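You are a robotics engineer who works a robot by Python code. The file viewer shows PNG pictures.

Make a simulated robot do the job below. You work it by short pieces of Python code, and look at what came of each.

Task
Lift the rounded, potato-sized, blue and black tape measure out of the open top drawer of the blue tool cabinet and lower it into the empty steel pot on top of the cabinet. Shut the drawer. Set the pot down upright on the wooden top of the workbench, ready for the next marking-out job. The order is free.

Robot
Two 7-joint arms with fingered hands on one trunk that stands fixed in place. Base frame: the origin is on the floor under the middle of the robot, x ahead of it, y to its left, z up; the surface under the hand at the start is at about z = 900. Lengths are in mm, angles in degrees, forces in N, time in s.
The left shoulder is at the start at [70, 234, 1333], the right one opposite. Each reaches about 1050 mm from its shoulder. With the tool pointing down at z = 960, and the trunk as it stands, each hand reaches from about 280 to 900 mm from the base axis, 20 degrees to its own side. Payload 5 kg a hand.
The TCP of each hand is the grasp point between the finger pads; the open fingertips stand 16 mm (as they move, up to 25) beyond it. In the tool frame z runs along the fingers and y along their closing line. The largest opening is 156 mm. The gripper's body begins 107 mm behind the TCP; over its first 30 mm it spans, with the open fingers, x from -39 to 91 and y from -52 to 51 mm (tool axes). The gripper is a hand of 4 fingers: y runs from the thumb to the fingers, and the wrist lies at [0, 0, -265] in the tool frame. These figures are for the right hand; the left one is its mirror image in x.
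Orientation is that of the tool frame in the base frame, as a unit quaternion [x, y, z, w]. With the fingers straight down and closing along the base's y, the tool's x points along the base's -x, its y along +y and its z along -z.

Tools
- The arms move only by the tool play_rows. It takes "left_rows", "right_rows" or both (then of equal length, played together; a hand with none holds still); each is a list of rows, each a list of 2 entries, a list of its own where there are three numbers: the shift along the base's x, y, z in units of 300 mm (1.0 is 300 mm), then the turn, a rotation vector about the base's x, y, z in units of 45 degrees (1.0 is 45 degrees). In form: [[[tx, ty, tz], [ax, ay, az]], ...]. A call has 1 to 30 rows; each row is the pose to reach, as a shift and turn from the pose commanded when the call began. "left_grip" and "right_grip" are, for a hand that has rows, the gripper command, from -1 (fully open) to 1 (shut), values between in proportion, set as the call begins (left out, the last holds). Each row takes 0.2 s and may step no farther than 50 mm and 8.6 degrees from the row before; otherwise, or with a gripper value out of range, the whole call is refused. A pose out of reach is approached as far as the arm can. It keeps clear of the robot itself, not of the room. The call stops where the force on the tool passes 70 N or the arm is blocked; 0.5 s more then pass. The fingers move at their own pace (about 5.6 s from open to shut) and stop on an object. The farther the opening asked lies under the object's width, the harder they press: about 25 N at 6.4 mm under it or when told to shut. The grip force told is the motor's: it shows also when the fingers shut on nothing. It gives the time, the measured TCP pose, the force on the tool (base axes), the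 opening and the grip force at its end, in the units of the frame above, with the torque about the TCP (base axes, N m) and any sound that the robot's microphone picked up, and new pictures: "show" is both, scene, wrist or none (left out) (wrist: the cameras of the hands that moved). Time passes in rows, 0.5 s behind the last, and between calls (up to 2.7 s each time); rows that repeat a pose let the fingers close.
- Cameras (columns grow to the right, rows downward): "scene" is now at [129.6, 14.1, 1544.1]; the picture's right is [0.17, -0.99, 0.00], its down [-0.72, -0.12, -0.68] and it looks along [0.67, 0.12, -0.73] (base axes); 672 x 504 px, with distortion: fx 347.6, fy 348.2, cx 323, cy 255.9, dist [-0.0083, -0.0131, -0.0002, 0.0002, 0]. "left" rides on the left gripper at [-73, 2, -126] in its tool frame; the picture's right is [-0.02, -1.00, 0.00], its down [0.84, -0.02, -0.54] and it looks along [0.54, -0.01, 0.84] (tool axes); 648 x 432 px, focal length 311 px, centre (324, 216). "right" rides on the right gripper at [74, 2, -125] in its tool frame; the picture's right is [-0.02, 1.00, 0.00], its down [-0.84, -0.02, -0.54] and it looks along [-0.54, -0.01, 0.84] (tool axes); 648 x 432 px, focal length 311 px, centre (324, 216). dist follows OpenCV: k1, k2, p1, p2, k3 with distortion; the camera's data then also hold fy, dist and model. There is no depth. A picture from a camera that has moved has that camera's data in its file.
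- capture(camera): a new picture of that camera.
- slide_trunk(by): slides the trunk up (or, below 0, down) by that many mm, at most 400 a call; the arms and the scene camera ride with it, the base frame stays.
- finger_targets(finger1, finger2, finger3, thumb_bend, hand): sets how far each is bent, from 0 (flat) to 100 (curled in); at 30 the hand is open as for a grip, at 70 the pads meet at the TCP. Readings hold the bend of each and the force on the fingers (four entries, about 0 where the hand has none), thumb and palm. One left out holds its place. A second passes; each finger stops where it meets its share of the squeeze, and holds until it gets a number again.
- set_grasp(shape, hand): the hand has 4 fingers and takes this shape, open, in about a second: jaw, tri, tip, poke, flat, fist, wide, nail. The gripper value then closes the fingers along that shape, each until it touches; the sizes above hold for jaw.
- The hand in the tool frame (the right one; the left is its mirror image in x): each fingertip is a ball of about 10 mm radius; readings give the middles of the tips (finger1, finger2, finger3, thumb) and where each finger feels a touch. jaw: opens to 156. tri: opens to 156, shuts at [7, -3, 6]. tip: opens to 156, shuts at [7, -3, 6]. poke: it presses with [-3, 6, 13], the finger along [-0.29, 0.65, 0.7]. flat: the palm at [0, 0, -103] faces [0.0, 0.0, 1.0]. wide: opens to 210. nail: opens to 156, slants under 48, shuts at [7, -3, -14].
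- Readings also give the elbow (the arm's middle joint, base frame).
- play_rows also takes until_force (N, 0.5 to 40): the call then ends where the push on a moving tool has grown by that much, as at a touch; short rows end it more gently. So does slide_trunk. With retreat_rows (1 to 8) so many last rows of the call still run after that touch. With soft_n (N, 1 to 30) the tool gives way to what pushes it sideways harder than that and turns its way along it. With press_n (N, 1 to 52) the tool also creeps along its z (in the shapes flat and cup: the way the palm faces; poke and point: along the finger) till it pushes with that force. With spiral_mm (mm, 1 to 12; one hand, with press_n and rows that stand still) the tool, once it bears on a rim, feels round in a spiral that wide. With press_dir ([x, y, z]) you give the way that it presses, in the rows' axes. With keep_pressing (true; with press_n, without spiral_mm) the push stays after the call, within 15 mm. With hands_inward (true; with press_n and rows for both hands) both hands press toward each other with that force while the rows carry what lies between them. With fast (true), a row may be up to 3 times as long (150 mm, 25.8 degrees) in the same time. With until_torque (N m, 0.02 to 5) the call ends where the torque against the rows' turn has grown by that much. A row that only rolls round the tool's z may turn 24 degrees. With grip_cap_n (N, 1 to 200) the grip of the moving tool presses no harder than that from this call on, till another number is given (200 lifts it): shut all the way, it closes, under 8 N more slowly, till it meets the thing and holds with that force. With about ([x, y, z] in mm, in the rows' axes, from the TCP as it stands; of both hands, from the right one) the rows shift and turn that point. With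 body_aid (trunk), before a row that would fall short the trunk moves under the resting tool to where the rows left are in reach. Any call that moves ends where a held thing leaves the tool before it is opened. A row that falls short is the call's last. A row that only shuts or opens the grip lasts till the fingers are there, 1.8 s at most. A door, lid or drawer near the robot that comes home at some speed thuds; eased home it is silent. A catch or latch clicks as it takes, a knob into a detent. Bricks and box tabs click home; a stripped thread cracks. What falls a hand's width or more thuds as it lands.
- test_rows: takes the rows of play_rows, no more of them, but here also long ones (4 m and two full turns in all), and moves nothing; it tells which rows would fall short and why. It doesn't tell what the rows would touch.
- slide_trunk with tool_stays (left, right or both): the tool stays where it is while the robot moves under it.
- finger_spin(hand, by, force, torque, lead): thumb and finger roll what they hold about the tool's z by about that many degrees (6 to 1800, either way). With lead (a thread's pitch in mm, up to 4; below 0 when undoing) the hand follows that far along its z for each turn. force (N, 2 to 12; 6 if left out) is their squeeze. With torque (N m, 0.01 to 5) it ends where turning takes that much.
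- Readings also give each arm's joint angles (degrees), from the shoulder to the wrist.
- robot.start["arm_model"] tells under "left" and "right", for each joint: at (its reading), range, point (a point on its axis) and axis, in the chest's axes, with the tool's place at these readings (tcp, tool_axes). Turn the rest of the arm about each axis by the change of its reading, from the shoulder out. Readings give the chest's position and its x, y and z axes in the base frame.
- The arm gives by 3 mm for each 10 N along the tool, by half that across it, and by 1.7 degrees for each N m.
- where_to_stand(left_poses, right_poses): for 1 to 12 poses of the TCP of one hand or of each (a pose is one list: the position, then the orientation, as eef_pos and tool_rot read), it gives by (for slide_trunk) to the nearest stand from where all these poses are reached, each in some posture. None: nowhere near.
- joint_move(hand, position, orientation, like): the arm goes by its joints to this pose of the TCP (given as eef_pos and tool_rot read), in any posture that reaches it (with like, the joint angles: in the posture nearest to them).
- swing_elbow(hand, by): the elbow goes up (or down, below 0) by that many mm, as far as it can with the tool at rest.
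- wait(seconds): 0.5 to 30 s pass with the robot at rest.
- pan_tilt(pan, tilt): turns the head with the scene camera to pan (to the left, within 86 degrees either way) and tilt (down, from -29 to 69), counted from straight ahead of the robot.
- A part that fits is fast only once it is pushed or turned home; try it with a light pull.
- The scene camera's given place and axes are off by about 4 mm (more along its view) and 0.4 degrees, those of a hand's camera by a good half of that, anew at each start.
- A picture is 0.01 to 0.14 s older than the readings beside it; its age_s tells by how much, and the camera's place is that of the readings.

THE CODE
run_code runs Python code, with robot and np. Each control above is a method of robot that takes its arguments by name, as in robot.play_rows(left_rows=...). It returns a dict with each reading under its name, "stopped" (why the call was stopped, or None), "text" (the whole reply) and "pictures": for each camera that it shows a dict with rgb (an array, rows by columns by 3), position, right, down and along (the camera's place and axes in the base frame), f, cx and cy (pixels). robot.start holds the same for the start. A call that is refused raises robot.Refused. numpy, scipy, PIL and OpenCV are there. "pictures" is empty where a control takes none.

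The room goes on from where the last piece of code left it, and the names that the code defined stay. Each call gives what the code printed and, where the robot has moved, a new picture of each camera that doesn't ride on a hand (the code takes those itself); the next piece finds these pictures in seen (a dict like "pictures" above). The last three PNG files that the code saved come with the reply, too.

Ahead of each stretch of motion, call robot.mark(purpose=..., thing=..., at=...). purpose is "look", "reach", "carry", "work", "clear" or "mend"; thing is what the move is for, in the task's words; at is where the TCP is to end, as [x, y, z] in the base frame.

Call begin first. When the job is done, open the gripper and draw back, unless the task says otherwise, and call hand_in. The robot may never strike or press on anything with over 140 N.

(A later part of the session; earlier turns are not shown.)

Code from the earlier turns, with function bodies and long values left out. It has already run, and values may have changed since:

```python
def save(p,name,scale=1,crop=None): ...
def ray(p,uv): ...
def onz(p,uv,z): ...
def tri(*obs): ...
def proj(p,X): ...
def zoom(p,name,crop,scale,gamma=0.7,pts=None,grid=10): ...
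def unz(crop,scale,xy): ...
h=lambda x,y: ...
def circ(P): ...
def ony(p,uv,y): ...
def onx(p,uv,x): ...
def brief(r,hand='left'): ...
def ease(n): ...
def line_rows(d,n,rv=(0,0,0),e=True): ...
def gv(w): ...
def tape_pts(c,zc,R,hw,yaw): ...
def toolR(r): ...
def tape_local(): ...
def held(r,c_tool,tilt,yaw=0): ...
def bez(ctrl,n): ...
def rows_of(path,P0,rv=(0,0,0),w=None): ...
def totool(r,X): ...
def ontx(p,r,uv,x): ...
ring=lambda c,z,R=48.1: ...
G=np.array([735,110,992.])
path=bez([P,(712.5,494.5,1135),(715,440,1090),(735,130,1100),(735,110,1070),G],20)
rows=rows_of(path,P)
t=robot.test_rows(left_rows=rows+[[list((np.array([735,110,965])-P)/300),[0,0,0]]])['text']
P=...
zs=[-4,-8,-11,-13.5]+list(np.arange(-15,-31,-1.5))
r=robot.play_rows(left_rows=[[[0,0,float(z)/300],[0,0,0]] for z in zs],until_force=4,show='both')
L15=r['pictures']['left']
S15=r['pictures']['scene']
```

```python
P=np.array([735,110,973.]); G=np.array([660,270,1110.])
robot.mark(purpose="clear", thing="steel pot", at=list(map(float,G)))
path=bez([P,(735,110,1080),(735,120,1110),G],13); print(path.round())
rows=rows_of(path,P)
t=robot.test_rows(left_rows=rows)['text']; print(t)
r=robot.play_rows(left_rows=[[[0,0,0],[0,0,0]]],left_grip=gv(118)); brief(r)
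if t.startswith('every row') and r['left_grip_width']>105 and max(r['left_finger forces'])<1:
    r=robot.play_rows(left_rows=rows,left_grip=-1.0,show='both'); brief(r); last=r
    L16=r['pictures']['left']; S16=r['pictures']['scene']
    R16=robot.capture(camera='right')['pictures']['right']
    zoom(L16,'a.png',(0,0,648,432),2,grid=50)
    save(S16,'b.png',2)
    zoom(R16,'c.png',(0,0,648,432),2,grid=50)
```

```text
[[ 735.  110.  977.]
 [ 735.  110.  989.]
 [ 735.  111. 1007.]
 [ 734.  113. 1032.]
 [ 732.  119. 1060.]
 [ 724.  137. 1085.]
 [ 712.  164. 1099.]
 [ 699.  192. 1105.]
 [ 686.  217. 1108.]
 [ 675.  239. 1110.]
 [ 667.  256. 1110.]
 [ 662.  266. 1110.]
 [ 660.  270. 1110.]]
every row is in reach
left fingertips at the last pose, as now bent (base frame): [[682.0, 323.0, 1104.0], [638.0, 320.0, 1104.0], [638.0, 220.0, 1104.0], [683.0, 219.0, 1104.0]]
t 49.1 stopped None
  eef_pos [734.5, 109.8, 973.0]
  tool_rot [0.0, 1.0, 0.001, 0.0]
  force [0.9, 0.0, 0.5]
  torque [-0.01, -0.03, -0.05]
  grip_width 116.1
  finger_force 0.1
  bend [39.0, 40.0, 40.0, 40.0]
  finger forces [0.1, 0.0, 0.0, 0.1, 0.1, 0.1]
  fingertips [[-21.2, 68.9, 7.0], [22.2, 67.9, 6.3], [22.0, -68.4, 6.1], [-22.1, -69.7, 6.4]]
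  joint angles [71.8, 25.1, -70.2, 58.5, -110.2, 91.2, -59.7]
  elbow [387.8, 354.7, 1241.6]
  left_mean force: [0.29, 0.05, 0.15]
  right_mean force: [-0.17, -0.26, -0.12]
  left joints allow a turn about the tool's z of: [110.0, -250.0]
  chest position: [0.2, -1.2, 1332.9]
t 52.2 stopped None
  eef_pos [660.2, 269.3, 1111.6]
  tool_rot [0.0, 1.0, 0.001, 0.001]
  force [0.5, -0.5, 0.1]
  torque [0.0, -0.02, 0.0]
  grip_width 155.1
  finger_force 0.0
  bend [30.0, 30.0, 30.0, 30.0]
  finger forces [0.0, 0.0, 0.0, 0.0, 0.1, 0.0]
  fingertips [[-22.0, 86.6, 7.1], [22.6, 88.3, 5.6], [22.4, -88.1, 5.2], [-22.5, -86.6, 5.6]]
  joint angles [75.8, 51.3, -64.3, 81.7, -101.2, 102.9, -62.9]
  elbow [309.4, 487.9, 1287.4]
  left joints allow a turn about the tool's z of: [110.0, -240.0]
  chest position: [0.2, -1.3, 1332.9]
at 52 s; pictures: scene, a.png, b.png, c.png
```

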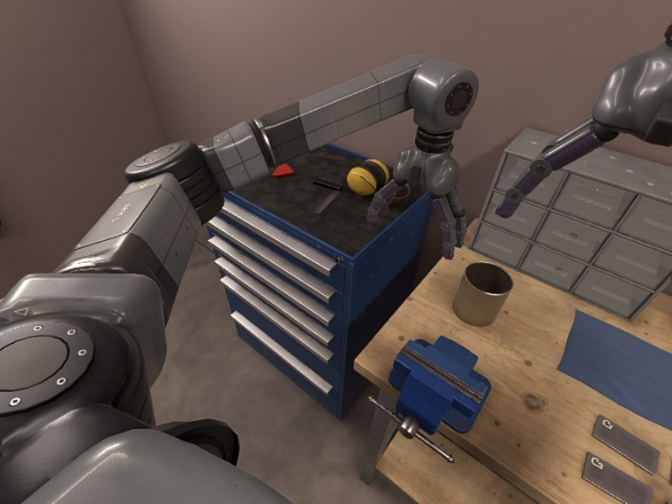

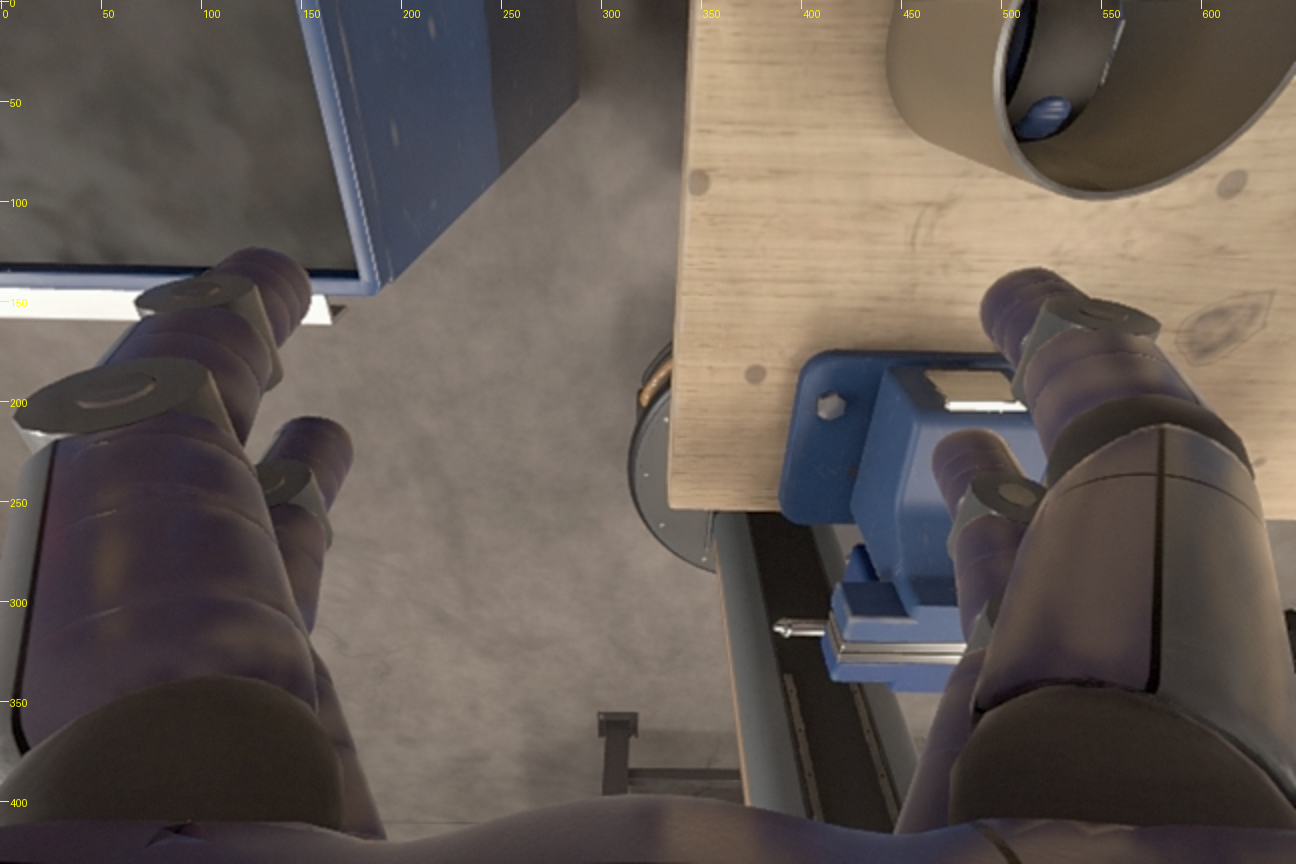

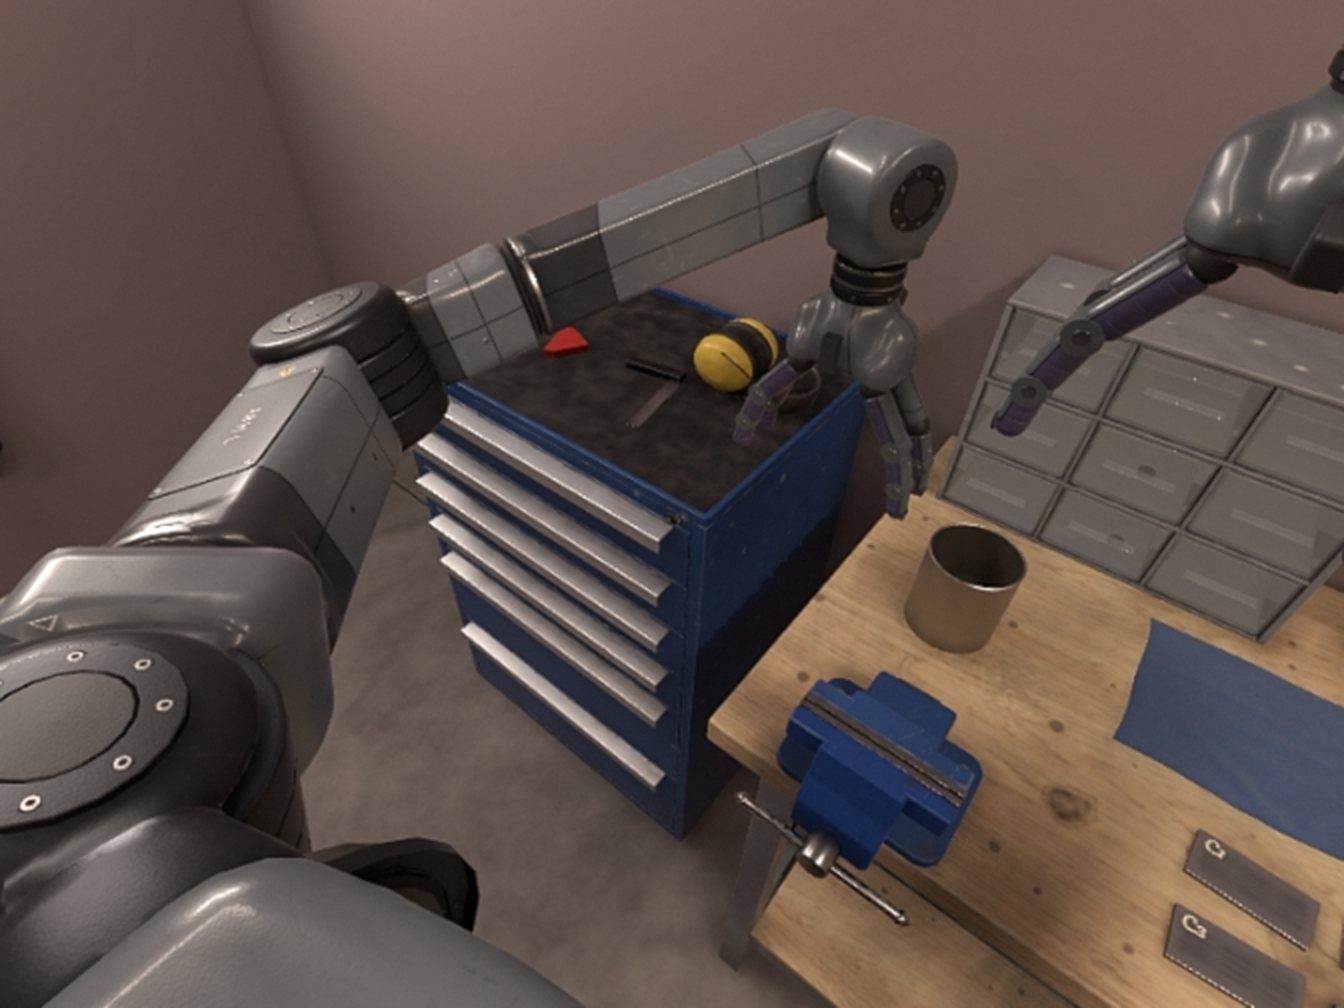

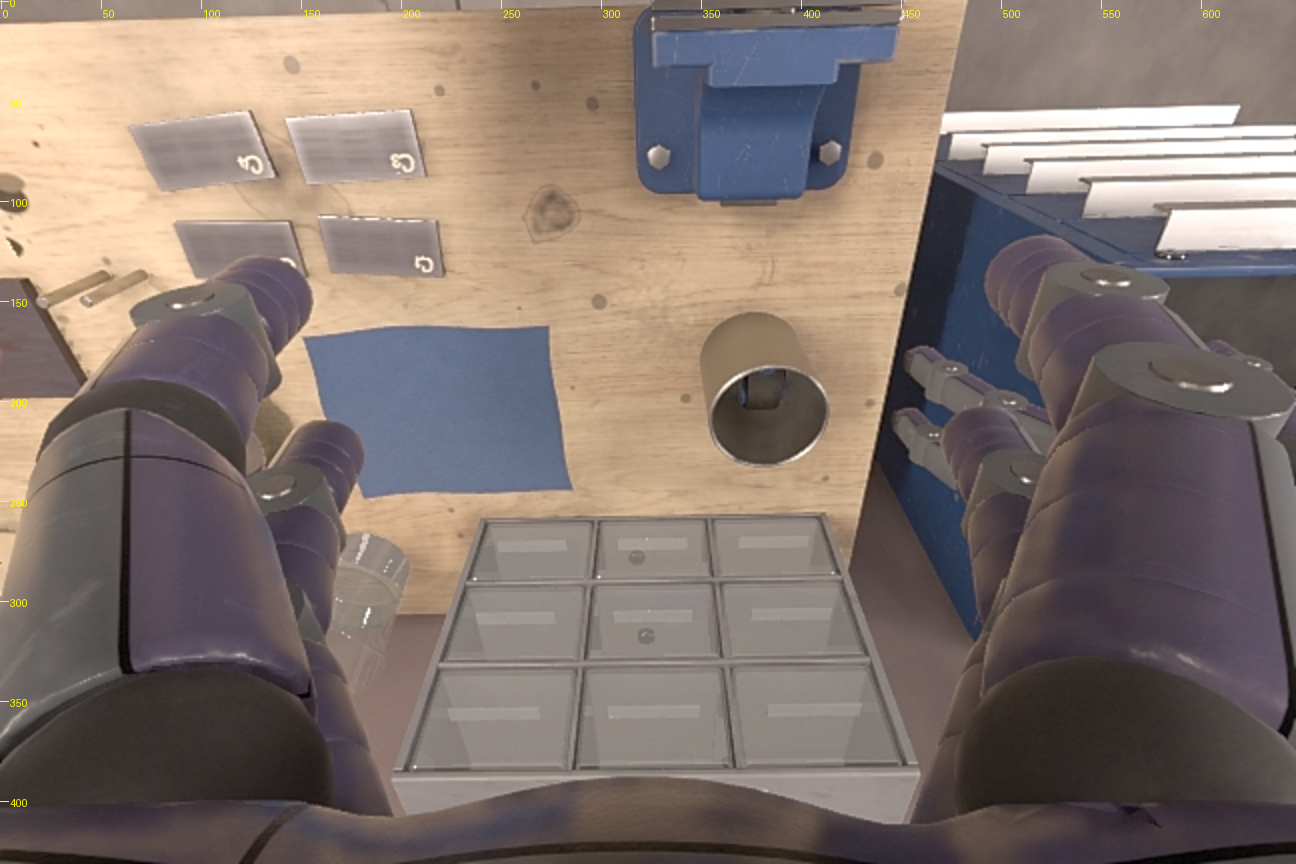

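Request:
hand_in()

```text
Handed in.
```

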